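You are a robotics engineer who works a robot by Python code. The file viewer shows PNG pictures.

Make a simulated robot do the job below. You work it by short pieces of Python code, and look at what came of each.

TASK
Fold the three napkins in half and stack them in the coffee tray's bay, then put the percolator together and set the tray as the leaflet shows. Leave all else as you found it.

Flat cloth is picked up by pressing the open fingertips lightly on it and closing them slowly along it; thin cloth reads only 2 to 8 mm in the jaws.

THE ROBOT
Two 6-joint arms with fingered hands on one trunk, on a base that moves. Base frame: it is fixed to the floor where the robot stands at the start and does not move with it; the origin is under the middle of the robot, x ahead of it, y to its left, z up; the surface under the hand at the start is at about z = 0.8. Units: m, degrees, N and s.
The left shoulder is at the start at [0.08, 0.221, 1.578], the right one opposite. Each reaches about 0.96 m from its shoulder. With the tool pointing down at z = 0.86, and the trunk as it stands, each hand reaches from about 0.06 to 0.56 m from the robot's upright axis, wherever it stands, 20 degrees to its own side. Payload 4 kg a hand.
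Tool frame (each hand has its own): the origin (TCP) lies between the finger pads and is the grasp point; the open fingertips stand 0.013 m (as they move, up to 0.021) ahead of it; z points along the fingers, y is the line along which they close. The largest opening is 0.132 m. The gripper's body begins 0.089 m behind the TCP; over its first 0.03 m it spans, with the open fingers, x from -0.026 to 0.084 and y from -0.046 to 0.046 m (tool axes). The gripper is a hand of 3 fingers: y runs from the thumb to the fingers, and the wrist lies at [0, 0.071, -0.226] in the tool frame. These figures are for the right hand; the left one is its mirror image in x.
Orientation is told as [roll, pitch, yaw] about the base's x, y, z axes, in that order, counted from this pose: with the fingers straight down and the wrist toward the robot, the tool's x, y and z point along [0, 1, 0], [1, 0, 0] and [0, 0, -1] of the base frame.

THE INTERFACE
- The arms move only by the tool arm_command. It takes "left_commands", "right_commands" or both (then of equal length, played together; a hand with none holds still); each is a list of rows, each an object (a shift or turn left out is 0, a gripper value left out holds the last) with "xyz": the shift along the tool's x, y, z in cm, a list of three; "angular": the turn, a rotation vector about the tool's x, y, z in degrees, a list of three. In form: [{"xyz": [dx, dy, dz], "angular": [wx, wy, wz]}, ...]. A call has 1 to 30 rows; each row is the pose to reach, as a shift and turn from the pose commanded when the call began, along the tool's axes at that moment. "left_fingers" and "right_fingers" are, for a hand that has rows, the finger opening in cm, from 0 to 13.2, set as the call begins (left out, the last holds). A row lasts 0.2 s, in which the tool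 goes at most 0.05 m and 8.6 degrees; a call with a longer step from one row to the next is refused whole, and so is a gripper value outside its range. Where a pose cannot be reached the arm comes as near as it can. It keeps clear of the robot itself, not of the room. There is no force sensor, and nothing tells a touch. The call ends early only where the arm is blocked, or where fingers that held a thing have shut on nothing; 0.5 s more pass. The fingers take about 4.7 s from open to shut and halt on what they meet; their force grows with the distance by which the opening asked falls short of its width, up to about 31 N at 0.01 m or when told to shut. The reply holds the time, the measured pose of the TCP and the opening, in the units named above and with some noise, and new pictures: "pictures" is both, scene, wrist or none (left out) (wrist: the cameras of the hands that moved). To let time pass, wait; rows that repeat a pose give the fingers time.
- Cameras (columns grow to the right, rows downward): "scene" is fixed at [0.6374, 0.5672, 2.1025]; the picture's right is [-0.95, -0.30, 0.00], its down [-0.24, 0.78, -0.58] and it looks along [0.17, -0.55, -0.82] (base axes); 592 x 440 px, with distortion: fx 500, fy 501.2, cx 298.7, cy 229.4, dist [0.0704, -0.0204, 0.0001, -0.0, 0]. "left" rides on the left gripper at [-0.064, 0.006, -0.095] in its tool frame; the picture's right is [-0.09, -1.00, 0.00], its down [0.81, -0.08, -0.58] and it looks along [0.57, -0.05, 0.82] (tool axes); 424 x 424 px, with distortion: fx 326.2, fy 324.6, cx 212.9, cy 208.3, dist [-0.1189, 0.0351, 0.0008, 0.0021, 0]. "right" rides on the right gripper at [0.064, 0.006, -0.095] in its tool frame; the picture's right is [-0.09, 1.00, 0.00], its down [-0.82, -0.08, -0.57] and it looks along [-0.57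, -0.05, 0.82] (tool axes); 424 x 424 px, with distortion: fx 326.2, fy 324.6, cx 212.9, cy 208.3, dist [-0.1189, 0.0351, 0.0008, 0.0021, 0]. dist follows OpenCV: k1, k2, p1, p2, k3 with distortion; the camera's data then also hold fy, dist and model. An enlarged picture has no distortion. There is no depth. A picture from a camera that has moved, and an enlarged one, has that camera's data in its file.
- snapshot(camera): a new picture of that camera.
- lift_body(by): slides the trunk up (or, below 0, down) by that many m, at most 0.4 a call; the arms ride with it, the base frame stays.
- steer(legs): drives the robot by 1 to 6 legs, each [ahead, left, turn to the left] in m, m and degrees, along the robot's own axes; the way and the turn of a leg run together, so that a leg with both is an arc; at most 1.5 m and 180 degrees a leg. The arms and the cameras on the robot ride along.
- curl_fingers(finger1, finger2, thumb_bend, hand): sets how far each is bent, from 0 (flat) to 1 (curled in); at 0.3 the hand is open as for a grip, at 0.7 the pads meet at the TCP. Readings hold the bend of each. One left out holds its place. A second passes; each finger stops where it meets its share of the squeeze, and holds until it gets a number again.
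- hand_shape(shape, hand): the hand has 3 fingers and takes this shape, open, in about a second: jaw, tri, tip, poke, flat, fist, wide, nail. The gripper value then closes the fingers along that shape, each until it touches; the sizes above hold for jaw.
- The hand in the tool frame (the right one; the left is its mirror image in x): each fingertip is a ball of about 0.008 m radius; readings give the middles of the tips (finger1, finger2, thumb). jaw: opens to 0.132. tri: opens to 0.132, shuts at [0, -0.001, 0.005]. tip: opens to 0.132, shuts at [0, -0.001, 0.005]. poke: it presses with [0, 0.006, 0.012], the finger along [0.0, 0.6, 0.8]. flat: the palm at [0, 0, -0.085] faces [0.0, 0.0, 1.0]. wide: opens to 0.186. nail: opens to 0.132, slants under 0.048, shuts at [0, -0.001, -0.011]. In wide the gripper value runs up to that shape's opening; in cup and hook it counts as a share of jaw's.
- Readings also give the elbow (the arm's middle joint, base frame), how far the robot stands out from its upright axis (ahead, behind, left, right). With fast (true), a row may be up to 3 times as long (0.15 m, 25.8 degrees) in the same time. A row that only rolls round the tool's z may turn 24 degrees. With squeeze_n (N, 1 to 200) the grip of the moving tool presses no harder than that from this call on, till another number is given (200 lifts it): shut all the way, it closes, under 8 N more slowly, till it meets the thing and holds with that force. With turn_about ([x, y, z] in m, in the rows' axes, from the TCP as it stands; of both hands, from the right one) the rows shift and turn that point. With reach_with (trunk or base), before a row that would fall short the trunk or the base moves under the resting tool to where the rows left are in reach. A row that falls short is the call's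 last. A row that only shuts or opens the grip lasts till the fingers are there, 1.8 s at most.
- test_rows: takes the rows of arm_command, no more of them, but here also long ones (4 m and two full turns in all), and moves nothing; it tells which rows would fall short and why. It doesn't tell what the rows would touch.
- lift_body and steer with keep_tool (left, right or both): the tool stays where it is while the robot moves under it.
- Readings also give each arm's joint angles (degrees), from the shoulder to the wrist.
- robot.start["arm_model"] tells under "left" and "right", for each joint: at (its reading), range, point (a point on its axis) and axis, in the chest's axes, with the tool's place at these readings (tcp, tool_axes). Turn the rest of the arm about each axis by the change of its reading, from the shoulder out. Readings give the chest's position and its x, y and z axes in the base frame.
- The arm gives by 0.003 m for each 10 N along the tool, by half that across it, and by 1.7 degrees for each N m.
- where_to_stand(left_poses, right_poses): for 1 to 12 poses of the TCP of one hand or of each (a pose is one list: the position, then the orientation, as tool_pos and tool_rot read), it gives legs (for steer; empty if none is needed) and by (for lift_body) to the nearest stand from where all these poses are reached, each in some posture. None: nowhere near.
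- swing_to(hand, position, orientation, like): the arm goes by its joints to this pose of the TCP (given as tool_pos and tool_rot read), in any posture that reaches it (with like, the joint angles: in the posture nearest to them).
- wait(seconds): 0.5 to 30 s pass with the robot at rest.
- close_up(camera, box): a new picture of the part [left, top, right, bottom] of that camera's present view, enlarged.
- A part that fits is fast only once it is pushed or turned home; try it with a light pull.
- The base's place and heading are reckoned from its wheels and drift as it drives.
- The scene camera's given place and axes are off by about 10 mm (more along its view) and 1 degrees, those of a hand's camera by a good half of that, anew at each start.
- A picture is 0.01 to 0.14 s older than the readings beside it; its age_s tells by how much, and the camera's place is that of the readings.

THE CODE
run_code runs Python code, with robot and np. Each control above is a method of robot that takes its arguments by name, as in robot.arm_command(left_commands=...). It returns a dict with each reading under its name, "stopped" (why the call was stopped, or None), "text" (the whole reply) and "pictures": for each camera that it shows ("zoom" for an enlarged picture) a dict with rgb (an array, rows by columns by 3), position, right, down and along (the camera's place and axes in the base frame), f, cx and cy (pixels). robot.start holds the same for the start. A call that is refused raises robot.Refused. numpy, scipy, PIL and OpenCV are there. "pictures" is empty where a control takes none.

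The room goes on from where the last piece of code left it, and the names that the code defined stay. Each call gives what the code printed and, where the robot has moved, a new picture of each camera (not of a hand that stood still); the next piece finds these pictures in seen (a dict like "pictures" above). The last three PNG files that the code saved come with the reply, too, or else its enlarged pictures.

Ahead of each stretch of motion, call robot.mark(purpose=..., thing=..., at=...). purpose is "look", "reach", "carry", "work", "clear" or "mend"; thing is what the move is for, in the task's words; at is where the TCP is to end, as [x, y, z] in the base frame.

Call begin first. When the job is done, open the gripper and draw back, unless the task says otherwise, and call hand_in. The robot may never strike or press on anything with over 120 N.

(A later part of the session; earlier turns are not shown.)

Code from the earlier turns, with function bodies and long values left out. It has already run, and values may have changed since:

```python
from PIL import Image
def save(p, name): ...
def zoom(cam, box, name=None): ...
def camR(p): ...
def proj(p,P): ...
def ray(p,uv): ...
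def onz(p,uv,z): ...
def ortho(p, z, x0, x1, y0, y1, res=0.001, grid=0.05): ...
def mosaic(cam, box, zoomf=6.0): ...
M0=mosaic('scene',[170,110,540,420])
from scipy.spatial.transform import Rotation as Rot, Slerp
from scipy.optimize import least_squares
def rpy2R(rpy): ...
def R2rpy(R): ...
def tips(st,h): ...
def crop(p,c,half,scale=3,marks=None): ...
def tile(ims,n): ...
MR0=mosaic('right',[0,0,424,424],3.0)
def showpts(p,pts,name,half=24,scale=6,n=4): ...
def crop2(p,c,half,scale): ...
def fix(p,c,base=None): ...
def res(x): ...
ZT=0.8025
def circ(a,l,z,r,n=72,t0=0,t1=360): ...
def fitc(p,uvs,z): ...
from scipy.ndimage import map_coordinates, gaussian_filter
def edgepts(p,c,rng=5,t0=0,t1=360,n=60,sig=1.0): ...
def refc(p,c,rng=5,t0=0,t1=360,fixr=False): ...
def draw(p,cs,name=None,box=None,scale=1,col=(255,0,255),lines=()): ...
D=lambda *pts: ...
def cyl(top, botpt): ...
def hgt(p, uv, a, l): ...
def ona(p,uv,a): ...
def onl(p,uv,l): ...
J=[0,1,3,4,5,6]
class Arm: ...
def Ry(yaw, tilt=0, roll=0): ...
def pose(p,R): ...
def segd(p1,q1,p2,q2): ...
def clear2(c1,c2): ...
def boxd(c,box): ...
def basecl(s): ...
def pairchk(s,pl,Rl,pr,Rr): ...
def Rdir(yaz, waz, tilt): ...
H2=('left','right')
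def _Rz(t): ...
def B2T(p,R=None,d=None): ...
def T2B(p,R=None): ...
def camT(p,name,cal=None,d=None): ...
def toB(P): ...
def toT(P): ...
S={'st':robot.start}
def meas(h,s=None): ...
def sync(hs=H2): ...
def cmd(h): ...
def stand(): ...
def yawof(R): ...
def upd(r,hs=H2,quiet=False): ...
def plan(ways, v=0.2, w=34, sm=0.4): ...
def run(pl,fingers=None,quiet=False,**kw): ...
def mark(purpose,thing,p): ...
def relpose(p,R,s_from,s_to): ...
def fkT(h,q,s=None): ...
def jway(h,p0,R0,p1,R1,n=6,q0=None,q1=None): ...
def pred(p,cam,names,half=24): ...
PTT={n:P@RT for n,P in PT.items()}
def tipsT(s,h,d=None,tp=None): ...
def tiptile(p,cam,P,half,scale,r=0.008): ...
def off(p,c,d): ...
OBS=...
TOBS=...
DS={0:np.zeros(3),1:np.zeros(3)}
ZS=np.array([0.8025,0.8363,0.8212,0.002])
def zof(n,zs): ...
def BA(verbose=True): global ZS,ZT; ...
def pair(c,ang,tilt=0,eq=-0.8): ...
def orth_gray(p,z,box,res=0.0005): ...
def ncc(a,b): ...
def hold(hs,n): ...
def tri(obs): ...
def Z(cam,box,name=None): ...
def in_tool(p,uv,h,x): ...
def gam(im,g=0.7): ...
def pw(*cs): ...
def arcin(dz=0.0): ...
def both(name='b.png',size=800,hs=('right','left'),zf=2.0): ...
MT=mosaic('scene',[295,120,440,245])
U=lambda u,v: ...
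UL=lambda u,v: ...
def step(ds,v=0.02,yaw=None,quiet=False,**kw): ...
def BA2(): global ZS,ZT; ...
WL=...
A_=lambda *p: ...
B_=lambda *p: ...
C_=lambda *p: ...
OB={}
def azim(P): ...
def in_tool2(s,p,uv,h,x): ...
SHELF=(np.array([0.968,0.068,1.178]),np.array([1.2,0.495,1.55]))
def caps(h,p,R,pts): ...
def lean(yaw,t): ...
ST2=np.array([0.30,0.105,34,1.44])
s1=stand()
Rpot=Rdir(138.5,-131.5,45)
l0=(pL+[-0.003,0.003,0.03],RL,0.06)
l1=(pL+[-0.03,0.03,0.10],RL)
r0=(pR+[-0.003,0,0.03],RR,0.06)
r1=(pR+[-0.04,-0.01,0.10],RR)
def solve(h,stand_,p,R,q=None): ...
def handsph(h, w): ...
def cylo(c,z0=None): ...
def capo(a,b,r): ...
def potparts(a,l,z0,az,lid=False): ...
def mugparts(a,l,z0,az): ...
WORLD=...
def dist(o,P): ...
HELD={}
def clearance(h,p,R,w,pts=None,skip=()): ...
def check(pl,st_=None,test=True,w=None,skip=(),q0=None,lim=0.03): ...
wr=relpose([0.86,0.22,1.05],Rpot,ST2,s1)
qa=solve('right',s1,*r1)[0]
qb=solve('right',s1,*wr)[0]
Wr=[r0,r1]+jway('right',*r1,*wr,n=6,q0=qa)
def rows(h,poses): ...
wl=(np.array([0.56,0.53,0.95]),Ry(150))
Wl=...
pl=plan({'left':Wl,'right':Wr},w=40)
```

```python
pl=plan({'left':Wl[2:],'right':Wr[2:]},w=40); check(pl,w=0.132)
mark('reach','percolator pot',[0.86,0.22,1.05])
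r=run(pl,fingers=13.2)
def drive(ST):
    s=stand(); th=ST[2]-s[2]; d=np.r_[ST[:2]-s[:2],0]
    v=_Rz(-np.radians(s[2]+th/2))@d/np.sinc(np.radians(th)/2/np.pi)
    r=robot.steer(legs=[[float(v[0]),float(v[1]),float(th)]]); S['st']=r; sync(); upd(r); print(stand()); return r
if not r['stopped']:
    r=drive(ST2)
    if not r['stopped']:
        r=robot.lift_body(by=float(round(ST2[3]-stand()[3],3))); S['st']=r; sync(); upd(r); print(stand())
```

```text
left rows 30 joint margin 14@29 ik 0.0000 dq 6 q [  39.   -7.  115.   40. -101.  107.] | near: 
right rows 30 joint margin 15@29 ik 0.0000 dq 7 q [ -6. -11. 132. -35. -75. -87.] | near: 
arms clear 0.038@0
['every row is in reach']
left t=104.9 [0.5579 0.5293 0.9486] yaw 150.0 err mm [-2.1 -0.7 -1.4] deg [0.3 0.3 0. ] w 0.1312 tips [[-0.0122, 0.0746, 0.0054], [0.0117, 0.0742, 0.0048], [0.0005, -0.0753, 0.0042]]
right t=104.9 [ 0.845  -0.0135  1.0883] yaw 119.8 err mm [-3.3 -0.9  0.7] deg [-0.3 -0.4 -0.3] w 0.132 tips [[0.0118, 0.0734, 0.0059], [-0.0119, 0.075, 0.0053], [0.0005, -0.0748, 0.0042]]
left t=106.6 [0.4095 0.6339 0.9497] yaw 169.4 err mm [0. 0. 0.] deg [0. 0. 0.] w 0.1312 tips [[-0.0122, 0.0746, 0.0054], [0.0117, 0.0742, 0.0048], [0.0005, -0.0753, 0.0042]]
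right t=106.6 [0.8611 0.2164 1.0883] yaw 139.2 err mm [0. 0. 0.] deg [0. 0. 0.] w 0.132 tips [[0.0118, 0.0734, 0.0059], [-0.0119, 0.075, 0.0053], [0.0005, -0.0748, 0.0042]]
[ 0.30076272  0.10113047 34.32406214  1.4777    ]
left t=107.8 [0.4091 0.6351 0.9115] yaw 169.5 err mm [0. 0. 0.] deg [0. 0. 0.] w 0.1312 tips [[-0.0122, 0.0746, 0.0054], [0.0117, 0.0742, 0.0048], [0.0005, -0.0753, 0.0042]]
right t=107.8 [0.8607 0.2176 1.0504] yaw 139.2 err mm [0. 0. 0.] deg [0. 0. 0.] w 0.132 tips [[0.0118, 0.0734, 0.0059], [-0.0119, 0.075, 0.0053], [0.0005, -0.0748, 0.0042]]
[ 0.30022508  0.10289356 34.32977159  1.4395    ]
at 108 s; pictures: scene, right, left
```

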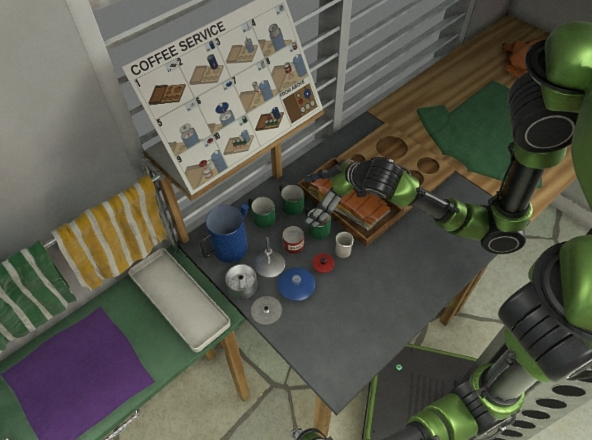

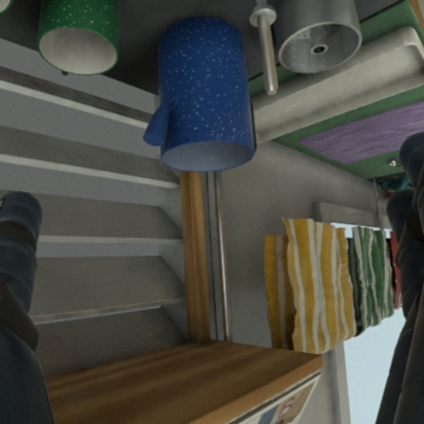

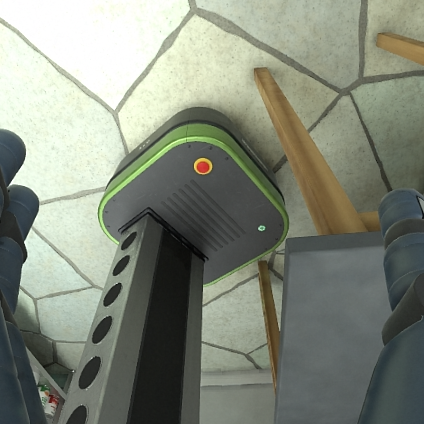

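```python
st5=S['st']; DS[2]=DS[1].copy()
MR5=mosaic('right',[0,0,424,424],3.0); ML5=mosaic('left',[230,180,424,330],3.0); MS5=mosaic('scene',[290,150,390,240])
PTT['stemTop']=np.array([0.9043,0.3372,0.9423]); PTT['baskTube']=np.array([0.9055,0.4415,0.8466]); PTT['spout']=np.array([1.035,0.31,0.935]); PTT['collar']=np.array([0.904,0.3367,0.8714])
pr=pred(MR5,'right',['stemTop','baskTube','spout','collar']); print(pr,pred(ML5,'left',['tabNL']))
ims=[crop2(MR5,uv,45,4) for uv in pr.values()]+[crop2(ML5,pred(ML5,'left',['tabNL'])['tabNL'],45,4)]
c,uS5=tiptile(MS5,'scene',tipsT(st5,'right',tp=[[0.012,0.074,0.005],[-0.012,0.074,0.005],[0,-0.075,0.004]]),45,4)
Image.fromarray(tile(ims+c,4)).save('a.png')
draw(camT(MR5,'right'),[OB['pot'],[*OB['pot'][:2],ZT,0.053],OB['mugA'],OB['basket']],'b.png',box=[60,0,1080,560],scale=1.5);
```

```text
{'stemTop': (773, 291), 'baskTube': (898, 161), 'spout': (435, 394), 'collar': (751, 75)} {'tabNL': (179, 225)}
at 108 s; pictures: a.png, b.png
```

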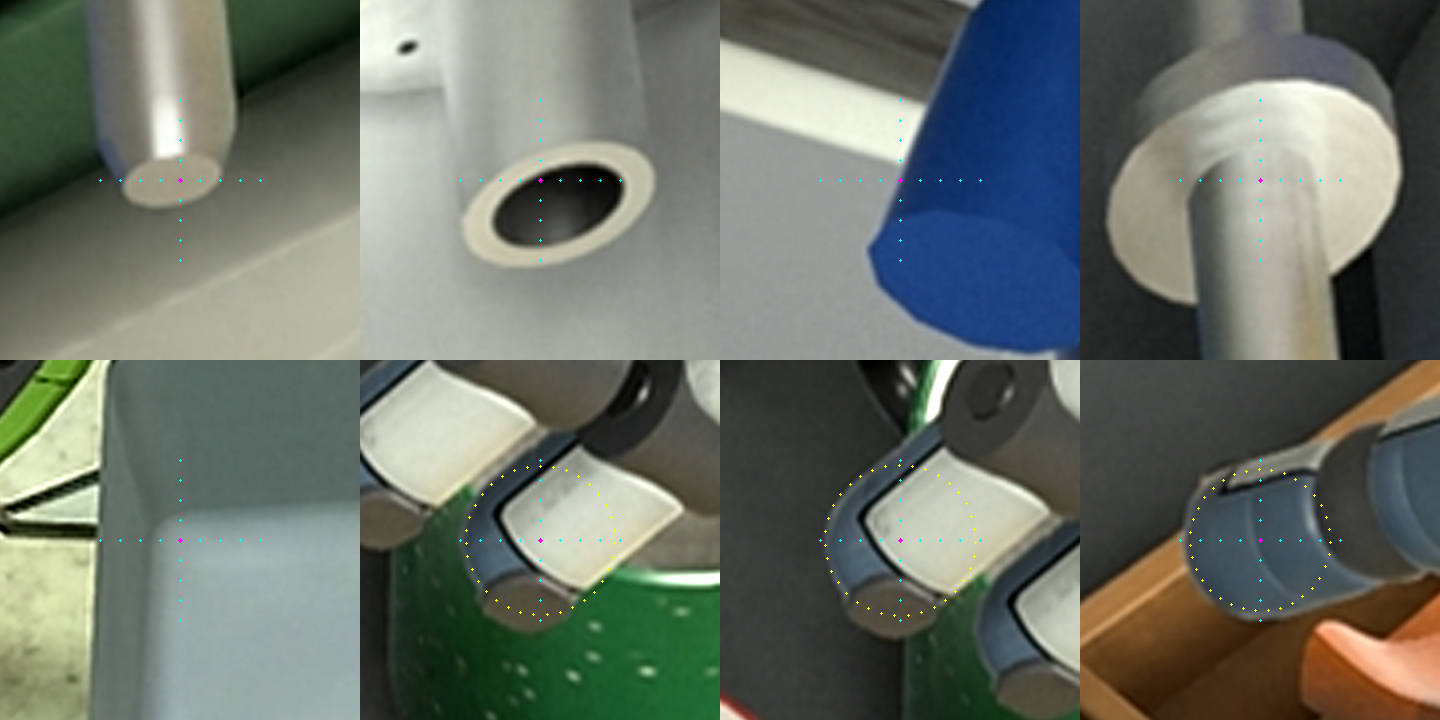

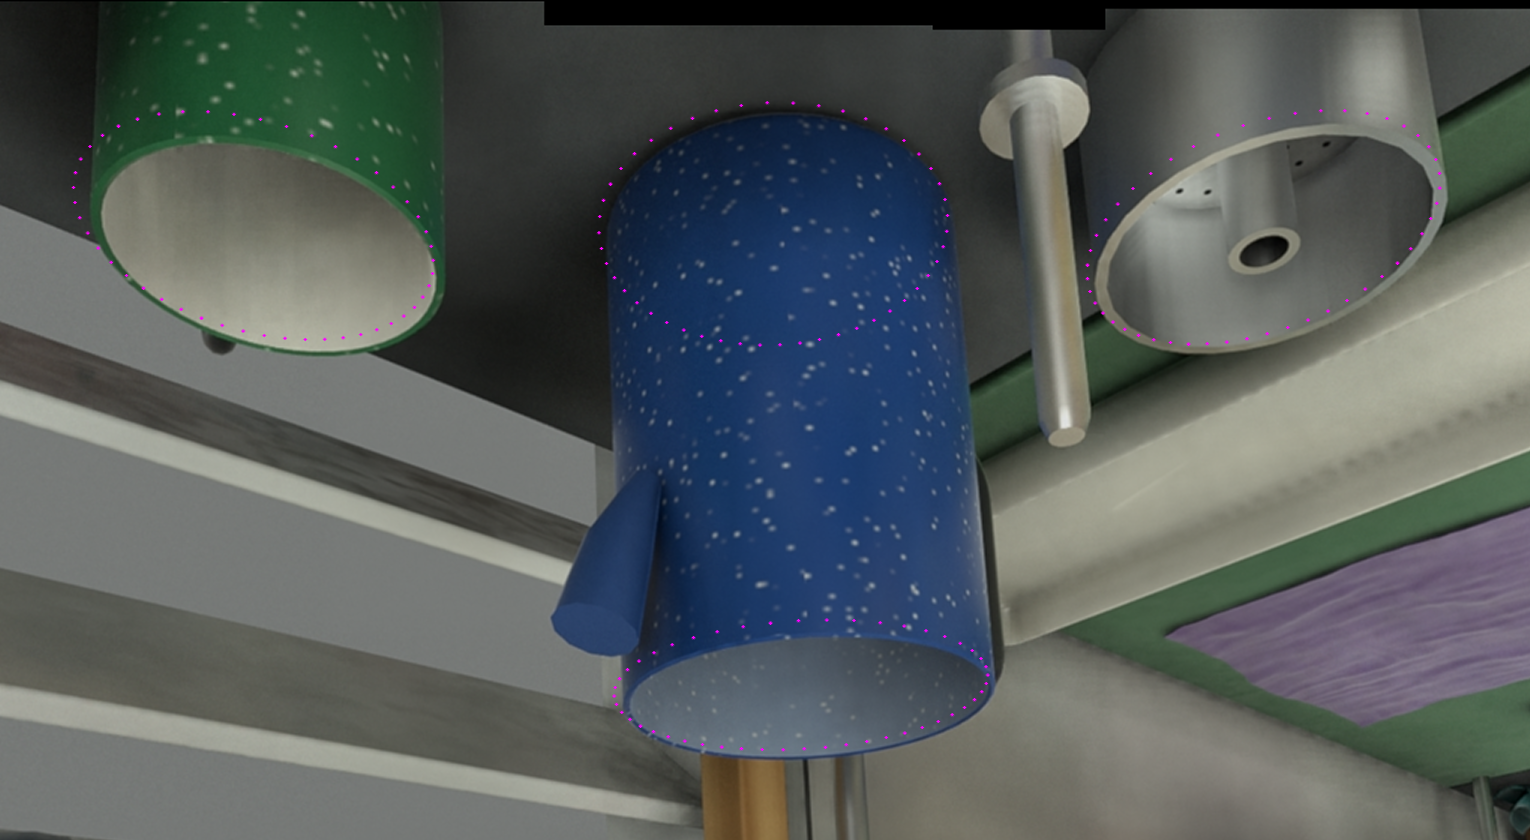

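```python
OBS[0][3].update({'stemTop':tuple(C_((706,93))[0]),'baskTube':tuple(C_((308,684))[0]),'spout':(449,578.5),'collar':tuple(C_((727,300))[0])})
OBS.append(('right',2,MR5,{'stemTop':(773-2,291+0.3),'baskTube':(898+4.6,161+6),'spout':(60+595/1.5,628/1.5),'collar':(751-1.6,75+2.8)},1.5))
OBS.append(('left',2,ML5,{'tabNL':(179-5.5,225-5.5)},3.0))
for i,(tp,dd) in enumerate(zip([[0.012,0.074,0.005],[-0.012,0.074,0.005],[0,-0.075,0.004]],[(-0.5,1),(-0.3,0.5),(-0.7,1.5)])): TOBS.append(('scene',2,MS5,st5,'right',tp,uS5[i]+dd,2.0))
s=BA2()
for n in ('stemTop','baskTube','spout','collar'): print(n,PTT[n].round(4))
MS=camT(M0,'scene'); MTT=camT(MT,'scene')
def radial(p,c,rng,t0=0,t1=360,n=72):
    uv=proj(p,circ(*c,n=n,t0=t0,t1=t1)); tg=np.gradient(uv,axis=0)
    if t1-t0>=360: tg=np.roll(uv,-1,0)-np.roll(uv,1,0)
    tg/=np.linalg.norm(tg,axis=1,keepdims=True); nn=np.c_[tg[:,1],-tg[:,0]]
    cen=proj(p,[c[:3]])[0]; nn*=np.sign(((uv-cen)*nn).sum(1))[:,None]
    s=np.arange(-rng-2,rng+2.01,0.25)
    pts=uv[:,None,None]+s[None,:,None,None]*nn[:,None,None]+np.array([-1.5,0,1.5])[None,None,:,None]*tg[:,None,None]
    h,w=p['rgb'].shape[:2]; ok=(uv[:,0]>rng+25)&(uv[:,0]<w-rng-25)&(uv[:,1]>rng+25)&(uv[:,1]<h-rng-25)
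    prof=np.stack([map_coordinates(p['rgb'][...,ch],[pts[...,1],pts[...,0]],order=1,output=float).mean(2) for ch in range(3)],2)
    g=np.gradient(gaussian_filter(np.log(prof+8),(0,3,0)),axis=1); g[:,:8]=0; g[:,-8:]=0
    return uv[ok],nn[ok],s,g[ok]
def edges(p,c,rng,pol,arcs=((0,360),),wts=(1,1,1)):
    # pol=-1: darker outward, +1 brighter outward, 0 any
    o=[radial(p,c,rng,a,b,max(6,int((b-a)/5))) for a,b in arcs]
    uv=np.vstack([x[0] for x in o]); nn=np.vstack([x[1] for x in o]); s=o[0][2]; g=np.vstack([x[3] for x in o])
    sc=np.linalg.norm(g,axis=2) if pol==0 else np.maximum(pol*(g@np.array(wts,float)),0)
    sc=sc/(sc.max(1,keepdims=True)+0.01)
    best=None; ii=np.arange(len(uv)); stp=max(0.5,rng/12)
    for dx in np.arange(-rng,rng+.01,stp):
        for dy in np.arange(-rng,rng+.01,stp):
            for dr in np.arange(-rng/2,rng/2+.01,stp):
                j=np.clip(((nn@[dx,dy]+dr-s[0])/0.25).round().astype(int),0,len(s)-1); v=sc[ii,j].sum()
                if best is None or v>best[0]: best=(v,j)
    win=np.abs(np.arange(len(s))[None]-best[1][:,None])<=8; j=np.argmax(sc*win,1); good=sc[ii,j]>0.25
    return (uv+s[j][:,None]*nn)[good]
def cres(p,e,c):
    P=onz(p,e,c[2]); d=P[:,:2]-c[:2]; n=np.linalg.norm(d,axis=1,keepdims=True); Q=np.c_[c[:2]+d/n*c[3],P[:,2]]
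    T_=np.c_[-d[:,1],d[:,0],0*n[:,0]]/n; a=proj(p,Q); b=proj(p,Q+1e-4*T_); t=(b-a)/np.linalg.norm(b-a,axis=1,keepdims=True)
    return t[:,0]*(e-a)[:,1]-t[:,1]*(e-a)[:,0]
def fitmulti(views,c,free=(0,1,2,3),verbose=True):
    c=np.array(c,float); fr=list(free)
    for it in range(2):
        E=[edges(v[0],c,v[1] if it==0 else max(3,v[1]/2.5),*v[2:]) for v in views]
        def f(x): cc=c.copy(); cc[fr]=x; return np.concatenate([cres(v[0],e,cc) for v,e in zip(views,E)])
        s=least_squares(f,c[fr],loss='cauchy',f_scale=0.7,x_scale=0.001); c[fr]=s.x
    if verbose: print(c.round(4),'pts',[len(e) for e in E],'med res',[round(float(np.median(np.abs(cres(v[0],e,c)))),2) for v,e in zip(views,E)])
    return c
P5=camT(MR5,'right'); RIM={}
RIM['pot']=fitmulti([(MS,5,-1,((-100,90),),(1,1,0)),(P5,14,-1,((-60,150),),(1,1,0))],[*OB['pot'][:3],0.0505])
RIM['mugA']=fitmulti([(MS,5,-1),(P5,18,-1)],[*OB['mugA'][:3],0.0338])
RIM['basket']=fitmulti([(MS,5,0),(P5,12,0)],[*OB['basket'][:3],0.0415])
draw(P5,list(RIM.values()),'b.png',box=[60,0,1080,560],scale=1.5);
```

```text
cost 18.6 max res 3.3 n 193
z [0.8006 0.8339 0.8185 0.0036] [0.0006 0.0012 0.0021 0.001 ]
scene [0.001  0.0004 0.0093 0.0078 0.0016 0.0059]
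right [ 0.0003 -0.0003  0.0004 -0.0063  0.0012  0.0065]
left [ 0.001  -0.0009 -0.0016  0.0087  0.0001  0.0048]
stand 1 [ 0.0056  0.0029 -0.0002] [0.0008 0.0008 0.0023]
stand 2 [0.0064 0.003  0.0005] [0.0012 0.0012 0.0041]
stemTop [0.9054 0.3373 0.9419]
baskTube [0.9049 0.4431 0.8491]
spout [1.0292 0.3145 0.9457]
collar [0.905  0.3371 0.8712]
[1.0297 0.3887 0.9497 0.0511] pts [38, 41] med res [0.02, 0.09]
[1.0429 0.2413 0.8721 0.0341] pts [62, 69] med res [0.3, 0.23]
[0.9052 0.4432 0.8494 0.0408] pts [72, 61] med res [0.18, 0.33]
at 108 s; pictures: b.png
```

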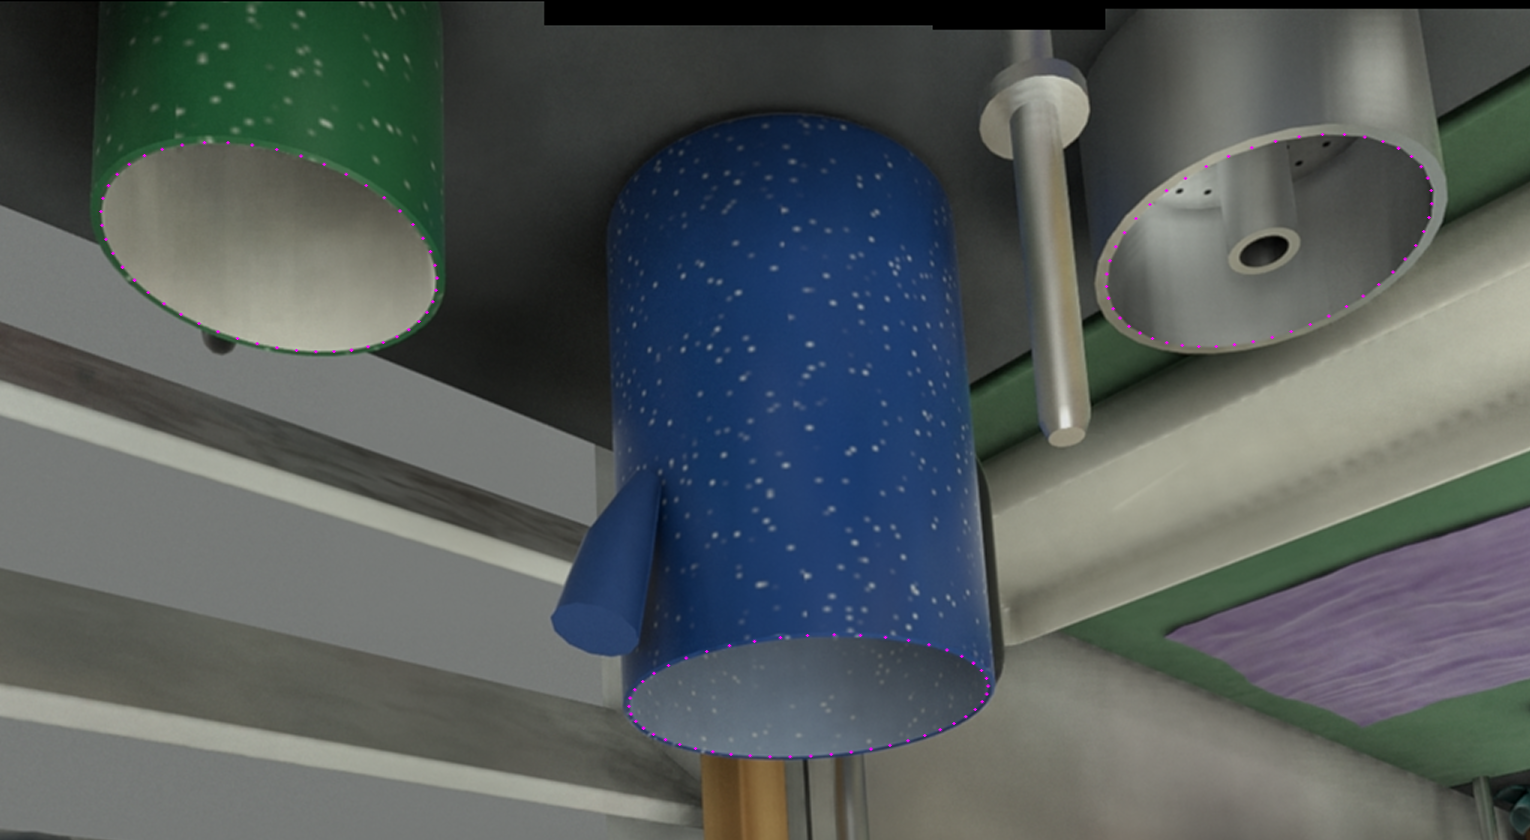

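```python
def potparts(a,l,z0,az,lid=False):
    u=np.array([np.cos(np.radians(az)),np.sin(np.radians(az)),0]); c=np.array([a,l,z0]); Zv=np.array([0,0,1.])
    o=[('c' if lid else 't',a,l,0.0545 if lid else 0.0533,z0,z0+(0.155 if lid else 0.149)),capo(c+0.053*u+0.125*Zv,c+0.088*u+0.125*Zv,0.008),capo(c+0.092*u+0.12*Zv,c+0.092*u+0.04*Zv,0.008),capo(c-0.052*u+0.095*Zv,c-0.072*u+0.139*Zv,0.012)]
    if lid: o.append(('c',a,l,0.013,z0,z0+0.186))
    return o
def mugparts(a,l,z0,az):
    u=np.array([np.cos(np.radians(az)),np.sin(np.radians(az)),0]); c=np.array([a,l,z0]); Zv=np.array([0,0,1.])
    return [('c',a,l,0.036,z0,z0+0.0715),capo(c+0.036*u+0.057*Zv,c+0.056*u+0.057*Zv,0.005),capo(c+0.057*u+0.055*Zv,c+0.057*u+0.02*Zv,0.005)]
cP=RIM['pot'][:2]; WORLD['pot']=potparts(*cP,ZT,89.6)
WORLD['mugA']=mugparts(*RIM['mugA'][:2],ZT,8)
def uv_(az): return np.array([np.cos(np.radians(az)),np.sin(np.radians(az)),0])
Rg=Rdir(151,-119,45); pg=np.r_[cP,0.9315]+0.003*uv_(-119)
def go(ws,fingers=None,v=0.2,w=36,sm=0.4,dry=False,skip=(),ww=None,**kw):
    pl=plan({'right':ws},v=v,w=w,sm=sm); check(pl,w=ww if ww is not None else (None if fingers is None else fingers/100),skip=skip)
    if dry: return pl
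    return run(pl,fingers=fingers,**kw)
pl=go([(pg-0.11*Rg[:,2],Rg),(pg-0.04*Rg[:,2],Rg,0.1),(pg,Rg,0.05)],dry=True)
print({k_:round(v*1000) for k_,v in clearance('right',pg,Rg,0.106).items() if v<0.05})
sp=handsph('right',0.106); P=pg+sp[:,:3]@Rg.T; print([round(float((dist(o,P)-sp[:,3]).min()*1000)) for o in WORLD['pot']])
```

```text
right rows 14 joint margin 16@0 ik 0.0000 dq 7 q [ -4.  19.  75. -33. -46. -83.] | near: pot 12mm@13
['every row is in reach']
{'pot': 0, 'stem': 49}
[0, 37, 59, 21]
at 108 s; pictures: scene
```

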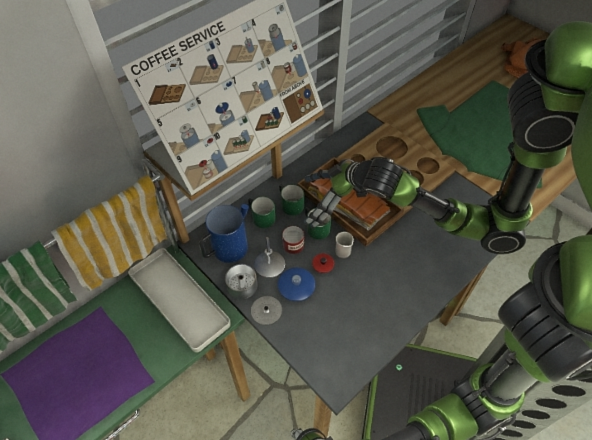

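```python
mark('reach','percolator pot',pg)
r=run(pl)
MR6=mosaic('right',[0,0,424,424],2.0); P6=camT(MR6,'right')
zs=Z('scene',[190,175,300,275],'a.png')
Image.fromarray(gam(draw(P6,[RIM['pot']]))).save('b.png')
```

```text
right t=111.0 [1.0277 0.3864 0.9315] yaw 150.8 err mm [-0.6  0.3  0. ] deg [-0.   0.2  0.3] w 0.132 tips [[0.0118, 0.0734, 0.0059], [-0.0119, 0.075, 0.0053], [0.0005, -0.0748, 0.0042]]
at 111 s; pictures: scene, right, a.png, b.png
```

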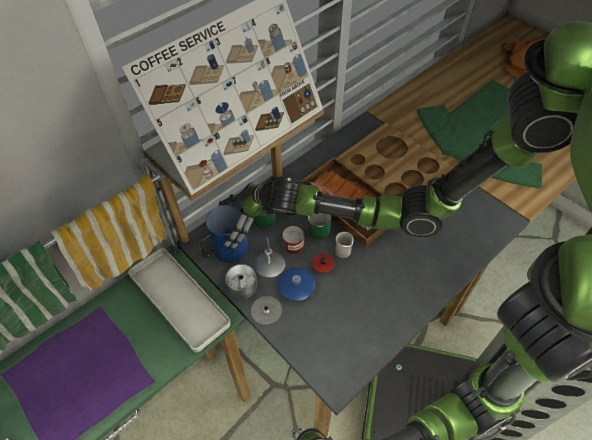

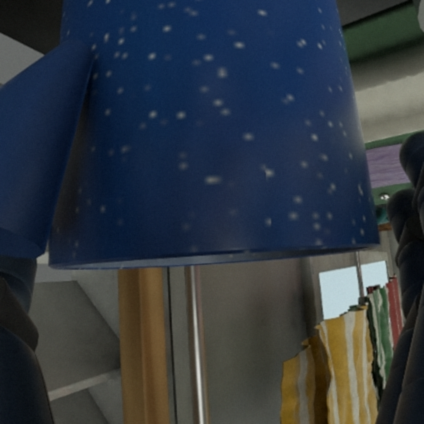

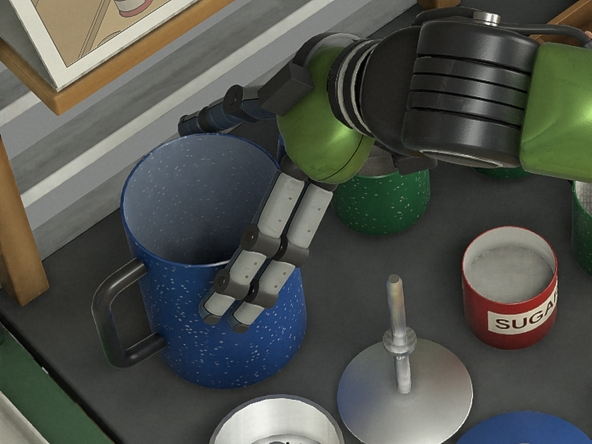

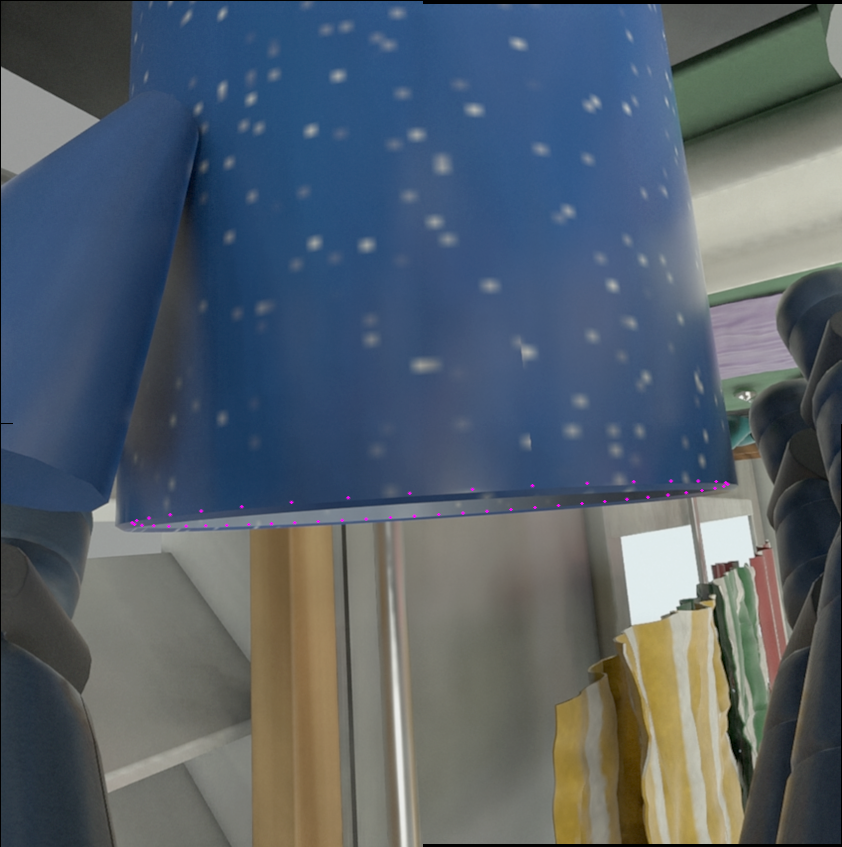

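```python
r=run(hold(['right'],2),fingers=9.0)
MR7=mosaic('right',[0,0,424,424],2.0); P7=camT(MR7,'right')
m=camT(mosaic('scene',[195,190,275,270]),'scene')
c=fitmulti([(m,5,-1,((0,120),),(1,1,0))],RIM['pot'],free=(0,1)); print((c-RIM['pot']).round(4))
Image.fromarray(gam(draw(P7,[RIM['pot']]))).save('b.png')
```

```text
right t=112.3 [1.0284 0.3865 0.9315] yaw 150.8 err mm [0.2 0.4 0. ] deg [-0.1  0.2  0.3] w 0.1002 tips [[0.0119, 0.0581, 0.006], [-0.0115, 0.0582, 0.0056], [0.0, -0.0563, 0.0035]]
[1.029  0.3889 0.9497 0.0511] pts [23] med res [0.06]
[-0.0007  0.0002  0.      0.    ]
at 112 s; pictures: scene, right, b.png
```

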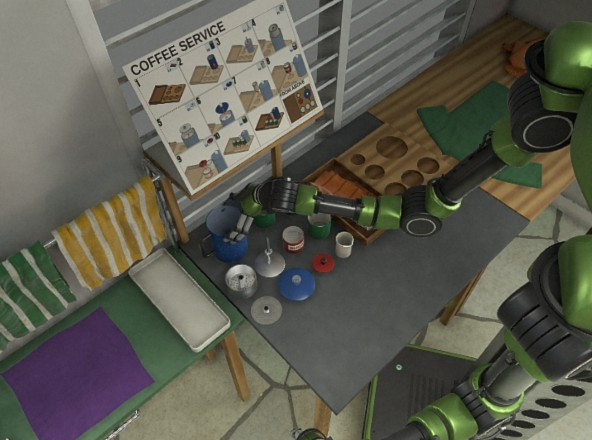

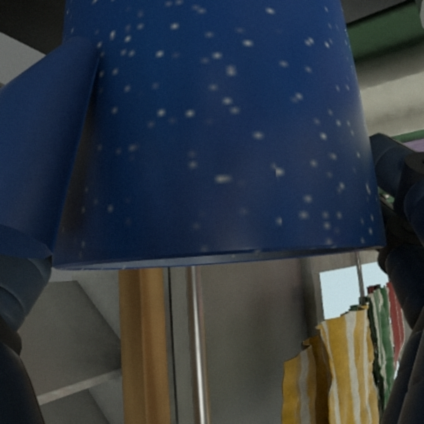

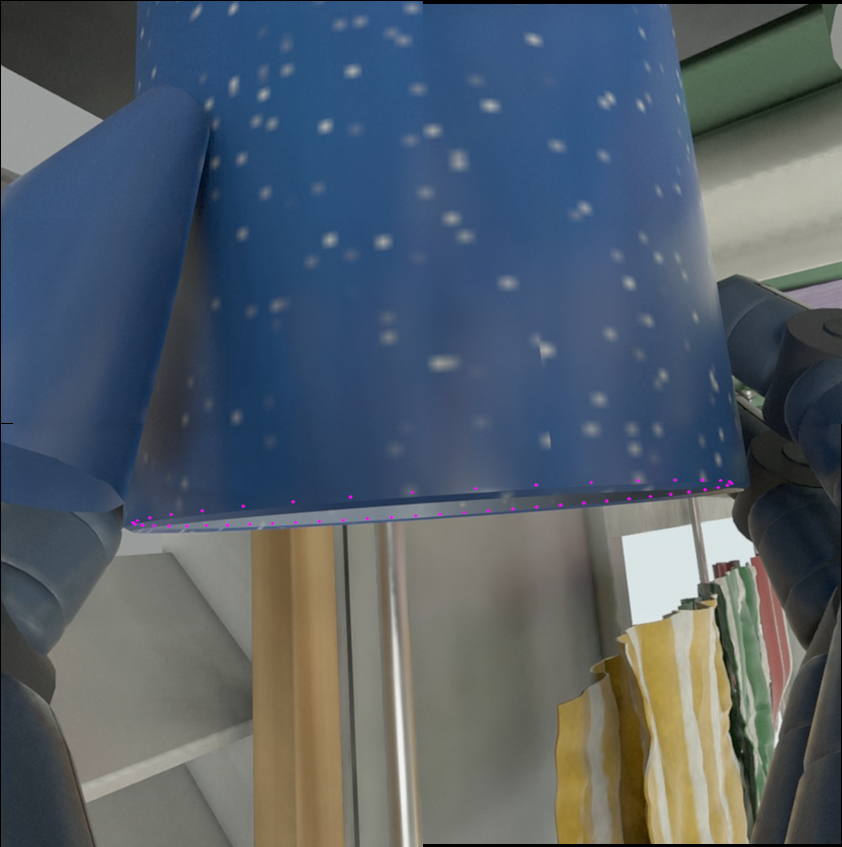

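```python
MR=camT(MR0,'right',d=DS[0]); zD=ZS[2]
for n in WL:
    WL[n]=np.array(WL[n]); WL[n][2]=zD
    vs=[(MTT,4,1)]+([(MR,6,1)] if n!='cream' else [])
    print(n,end=' '); c2=fitmulti(vs,WL[n],free=(0,1,2,3) if n!='cream' else (0,1,3)); print('   scene only',end=' '); WL[n]=fitmulti(vs[:1],WL[n],free=(0,1,3))
G={}
def grasped(c,r,h,extra=()):
    p,R=cmd('right'); c=np.array(c,float); G.update(R=R.copy(),rel=R.T@(c-p))
    t=np.linspace(0,2*np.pi,16,endpoint=False); sp=[]
    for z in np.linspace(0.003,h-0.003,4): sp+=[[(r-0.003)*np.cos(x),(r-0.003)*np.sin(x),z,0.003] for x in t]
    sp=np.array(sp+list(extra)); sp[:,:3]=(sp[:,:3]+c-p)@R; HELD['right']=sp
def at(c,ang,v=None,tilt=None):
    R=_Rz(np.radians(ang))@G['R']
    if tilt is not None: R=Rot.from_rotvec(np.radians(tilt[0])*np.cross([0,0,1.],uv_(tilt[1]))).as_matrix()@R
    o=(np.array(c,float)-R@G['rel'],R)
    return o if v is None else o+(v,)
grasped([1.0293,0.3888,ZT],0.053,0.149,[[0,0.092,0.12,0.009],[0,0.092,0.04,0.009],[0,-0.074,0.14,0.012]]); WORLD.pop('pot')
W_=WL['pot']; ZW=zD-0.012
pl=go([at([1.029,0.386,ZT+0.025],0,0.06),at([1.0,0.335,ZT+0.098],0,0.13),at([0.975,0.2,ZT+0.10],-15),at([0.965,0.0,ZT+0.10],-50),at([0.964,-0.2,ZT+0.085],-82),at([*W_[:2],zD+0.035],-89.6,0.12),at([*W_[:2],zD+0.008],-89.6,0.05)],v=0.17,dry=True,ww=0.1)
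```

```text
pot [ 0.9634 -0.2801  0.8205  0.0545] pts [72, 72] med res [0.28, 0.27]
   scene only [ 0.9643 -0.2821  0.8185  0.0546] pts [72] med res [0.25]
cream [ 1.0061 -0.1535  0.8185  0.0258] pts [72] med res [0.24]
   scene only [ 1.0061 -0.1535  0.8185  0.0258] pts [72] med res [0.24]
sugar [ 0.9271 -0.1521  0.8204  0.0336] pts [72, 72] med res [0.25, 0.27]
   scene only [ 0.928  -0.1537  0.8185  0.0337] pts [72] med res [0.0]
m1 [ 0.8231 -0.1413  0.8207  0.0376] pts [72, 72] med res [0.25, 0.25]
   scene only [ 0.8239 -0.143   0.8185  0.0378] pts [72] med res [0.24]
m2 [ 0.8236 -0.2238  0.8203  0.0377] pts [72, 72] med res [0.25, 0.26]
   scene only [ 0.8241 -0.2253  0.8185  0.0377] pts [72] med res [0.23]
m3 [ 0.8237 -0.3056  0.8206  0.0376] pts [53, 72] med res [0.26, 0.25]
   scene only [ 0.8242 -0.3077  0.8185  0.0377] pts [53] med res [0.23]
right rows 30 joint margin 21@16 ik 0.0000 dq 6 q [ 51.  -0. 105. -50. -76. -62.] | near: table 3mm@0, green 15mm@0, shelf 10mm@6, tray 8mm@29, mugA 25mm@6
['every row is in reach']
at 112 s; pictures: scene
```

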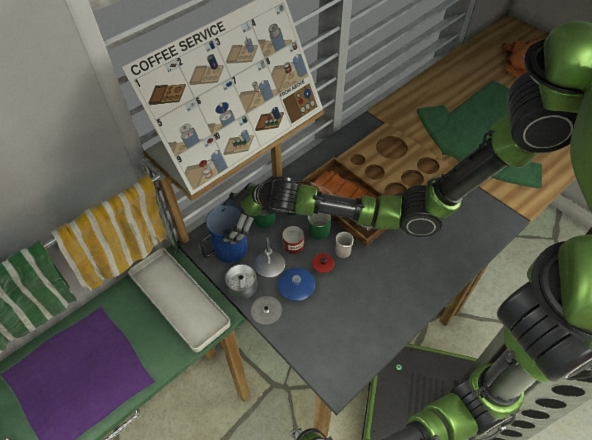

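```python
zD=0.8204
WL={'pot':[0.9634,-0.2801,zD,0.0545],'cream':[1.0051,-0.1519,zD,0.0257],'sugar':[0.9271,-0.1521,zD,0.0336],'m1':[0.8232,-0.1415,zD,0.0376],'m2':[0.8235,-0.2237,zD,0.0376],'m3':[0.8237,-0.3058,zD,0.0376]}
WL={n:np.array(v) for n,v in WL.items()}; W_=WL['pot']
WORLD['tray'][0]=('b',[0.75,-0.362,0.8],[1.06,-0.09,zD])
pl=go([at([1.027,0.384,ZT+0.025],0,0.06),at([0.99,0.33,ZT+0.092],0,0.11),at([0.96,0.2,ZT+0.096],-15),at([0.96,0.0,ZT+0.098],-50),at([0.963,-0.2,ZT+0.085],-82),at([*W_[:2],zD+0.035],-89.6,0.12),at([*W_[:2],zD+0.008],-89.6,0.05)],v=0.18,dry=True,ww=0.1)
mark('carry','percolator pot',at([*W_[:2],0.807],-89.6)[0])
r=run(pl)
m=camT(mosaic('scene',[350,90,440,185]),'scene')
pb=cmd('right')[0]+cmd('right')[1]@G['rel']
draw(m,[W_,[*pb,0.053],[*pb[:2],pb[2]+0.149,0.0511]],'a.png',scale=2)
MR8=mosaic('right',[0,0,424,424],2.0); P8=camT(MR8,'right')
Image.fromarray(gam(draw(P8,[[*pb[:2],pb[2]+0.149,0.0511]]))).save('b.png')
```

```text
right rows 30 joint margin 21@16 ik 0.0000 dq 5 q [ 51.  -0. 105. -50. -76. -62.] | near: table 3mm@0, green 15mm@0, shelf 21mm@7, tray 8mm@29, mugA 20mm@7, mugB 28mm@10, mugC 28mm@11, stem 29mm@7
['every row is in reach']
right t=119.4 [ 0.9609 -0.2791  0.9591] yaw 61.4 err mm [ 0.2 -0.  -0.2] deg [ 0.1  0.2 -0.1] w 0.1 tips [[0.0119, 0.0581, 0.006], [-0.0115, 0.0582, 0.0056], [0.0, -0.0563, 0.0035]]
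at 119 s; pictures: scene, right, a.png, b.png
```

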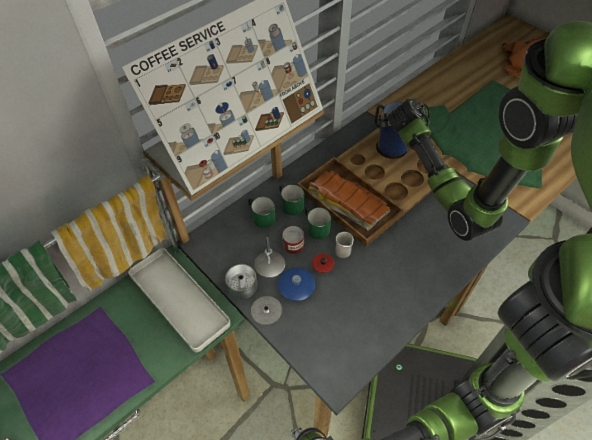

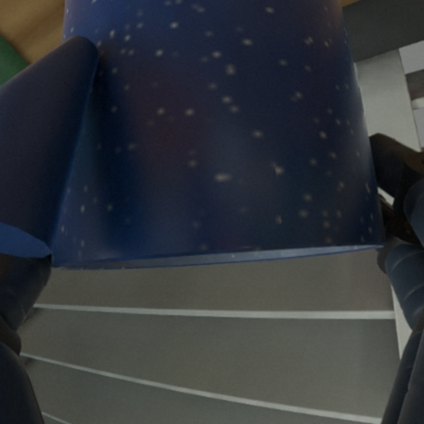

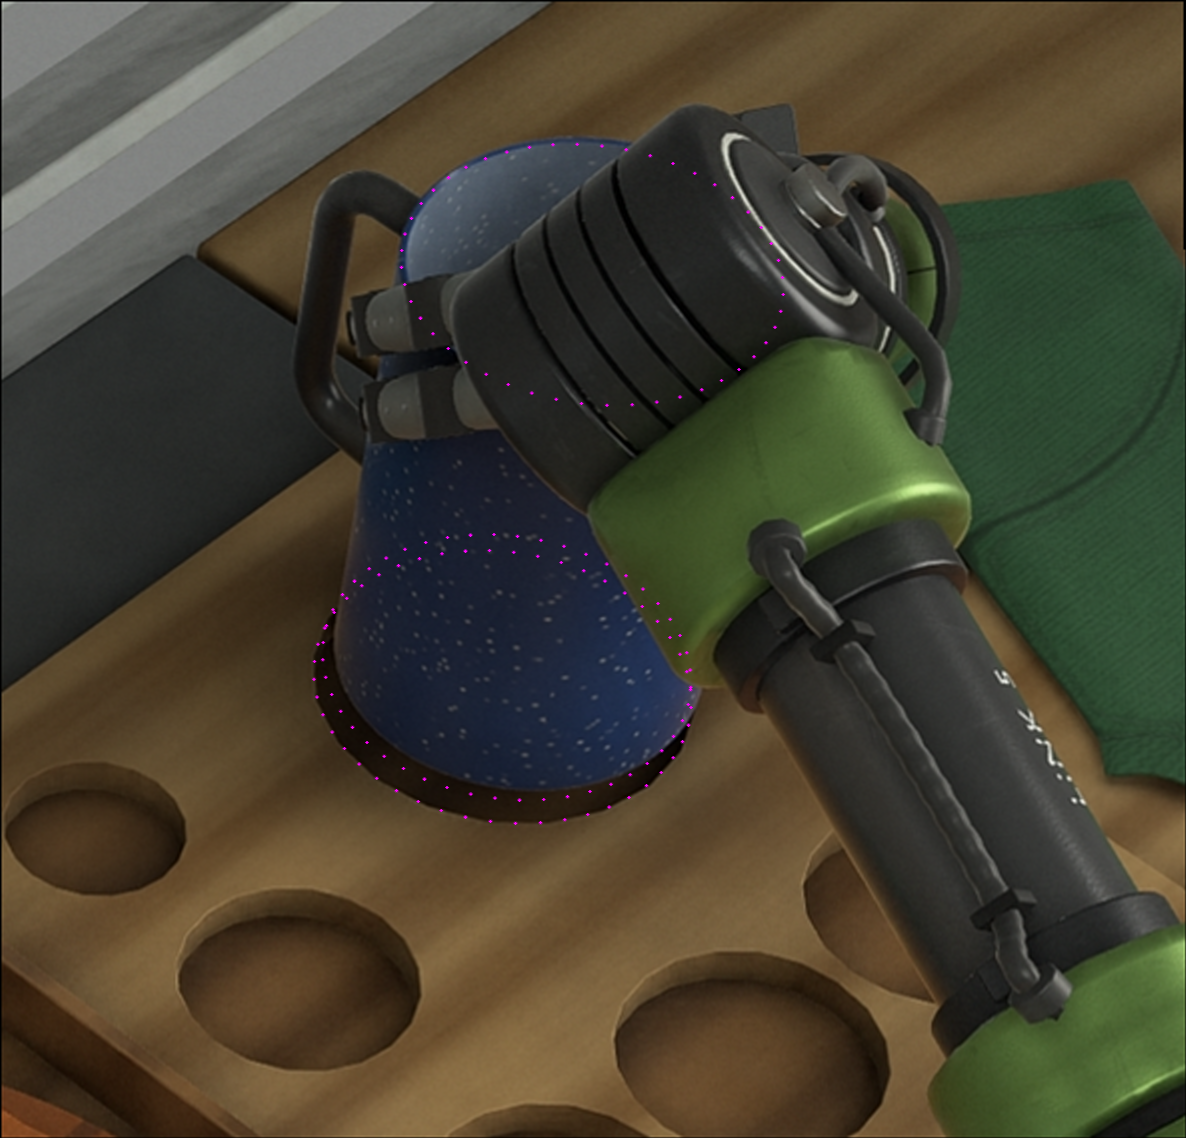

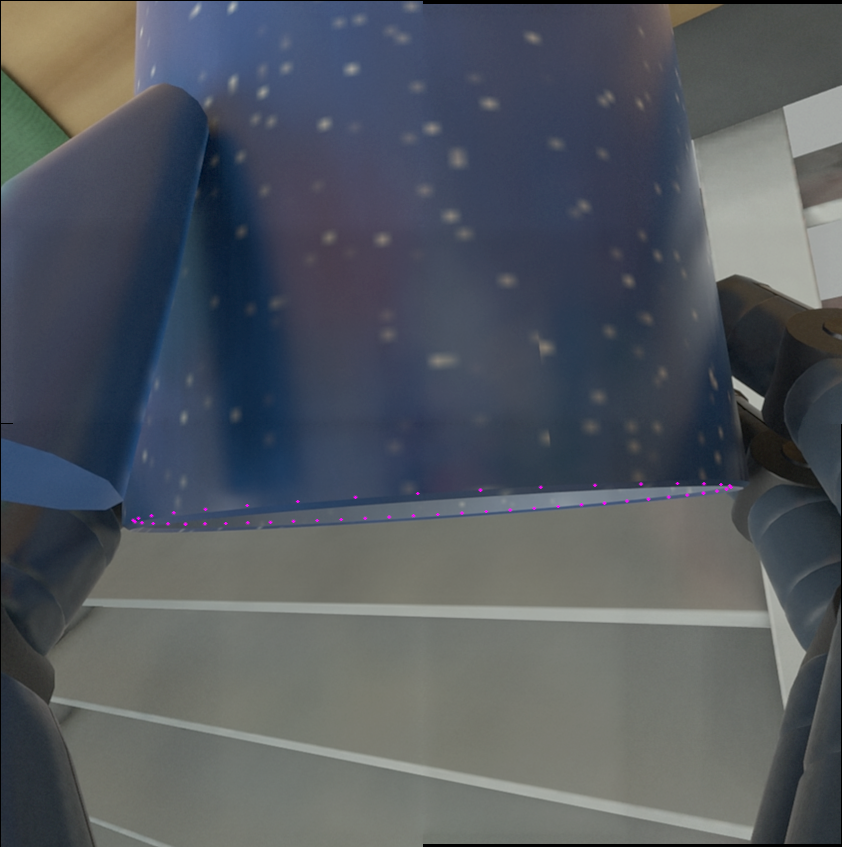

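```python
cw=W_[:2]+[0.0013,0.0014]
r=go([at([*cw,zD+0.004],-89.6,0.02),at([*cw,0.8155],-89.6,0.02)],sm=0.2,ww=0.1)
e=meas('right')[0]-cmd('right')[0]
if e[2]<0.0012:
    r=go([at([*cw,0.8065],-89.6,0.015)],sm=0.2,ww=0.1)
zs=Z('scene',[360,95,430,170],'a.png')
```

```text
right rows 5 joint margin 39@0 ik 0.0000 dq 1 q [ 51.  -0. 104. -50. -75. -60.] | near: table 15mm@4, tray -5mm@4
['every row is in reach']
right t=120.8 [ 0.962  -0.2773  0.9463] yaw 61.5 err mm [ 0.   0.3 -0.1] deg [-0.   0.2 -0.2] w 0.1 tips [[0.0119, 0.0581, 0.006], [-0.0115, 0.0582, 0.0056], [0.0, -0.0563, 0.0035]]
right rows 4 joint margin 40@0 ik 0.0000 dq 1 q [ 51.  -1. 102. -51. -74. -59.] | near: table 6mm@3, tray -12mm@3
['every row is in reach']
right t=122.1 [ 0.9621 -0.2774  0.9396] yaw 61.4 err mm [0.1 0.3 2.2] deg [-0.  0. -0.] w 0.0997 tips [[0.0119, 0.0581, 0.006], [-0.0115, 0.0582, 0.0056], [0.0006, -0.0577, 0.0042]]
at 122 s; pictures: scene, right, a.png
```

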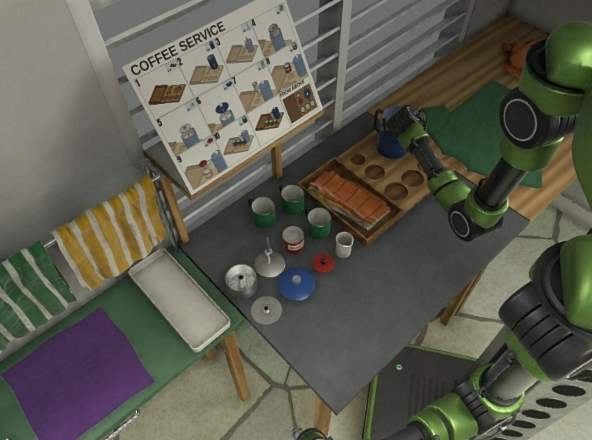

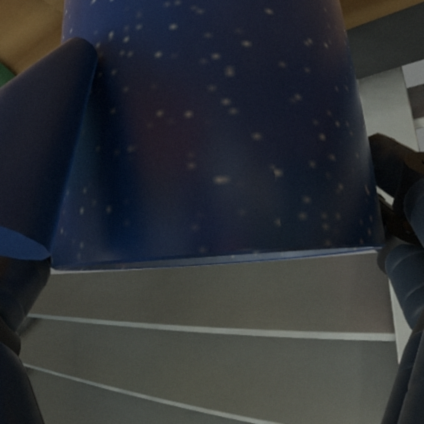

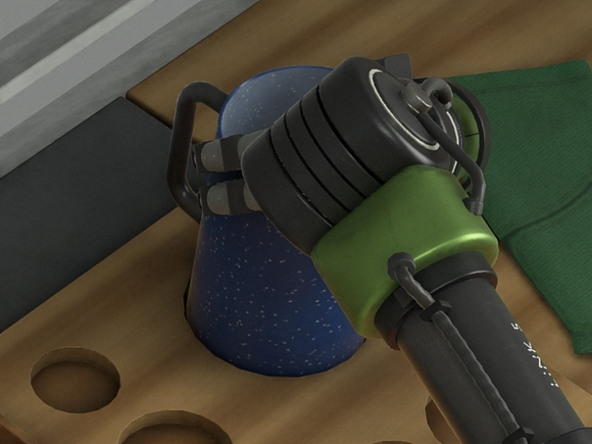

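```python
ZW=0.8085
HELD.clear(); WORLD['pot']=potparts(*W_[:2],ZW,0)
p,R=cmd('right')
mark('clear','percolator pot',p-0.1*R[:,2])
r=go([(p+[0,0,0.002],R,0.0025),(p-0.03*R[:,2]+[0,0,0.004],R,0.08),(p-0.10*R[:,2]+[0,0,0.01],R,0.15)],fingers=13.2,skip=('tray',))
MR9=mosaic('right',[0,0,424,424],3.0); P9=camT(MR9,'right')
cS=np.array([0.9053,0.3372])
pl=go([([0.86,-0.05,1.04],Rdir(100,150,28)),([0.87,0.17,1.03],Rdir(140,170,10)),([0.90,0.32,1.0],Ry(172)),([*cS,0.975],Ry(175),0.1)],dry=True,ww=0.08)
```

```text
right rows 11 joint margin 23@10 ik 0.0000 dq 5 q [ 48.  -8. 124. -50. -85. -68.] | near: pot 11mm@0
['every row is in reach']
right t=126.1 [ 0.9001 -0.243   1.0182] yaw 61.5 err mm [0.1 0.8 0.1] deg [-0.   0.1 -0.2] w 0.1319 tips [[0.0125, 0.0739, 0.0058], [-0.011, 0.0746, 0.0046], [-0.0005, -0.0759, 0.004]]
right rows 21 joint margin 10@11 ik 0.0000 dq 6 q [ -13.   22.   90.  -31.  -86. -132.] | near: 
['every row is in reach']
at 126 s; pictures: scene, right, 793_zoom.png, 794_zoom.png, 795_zoom.png
```

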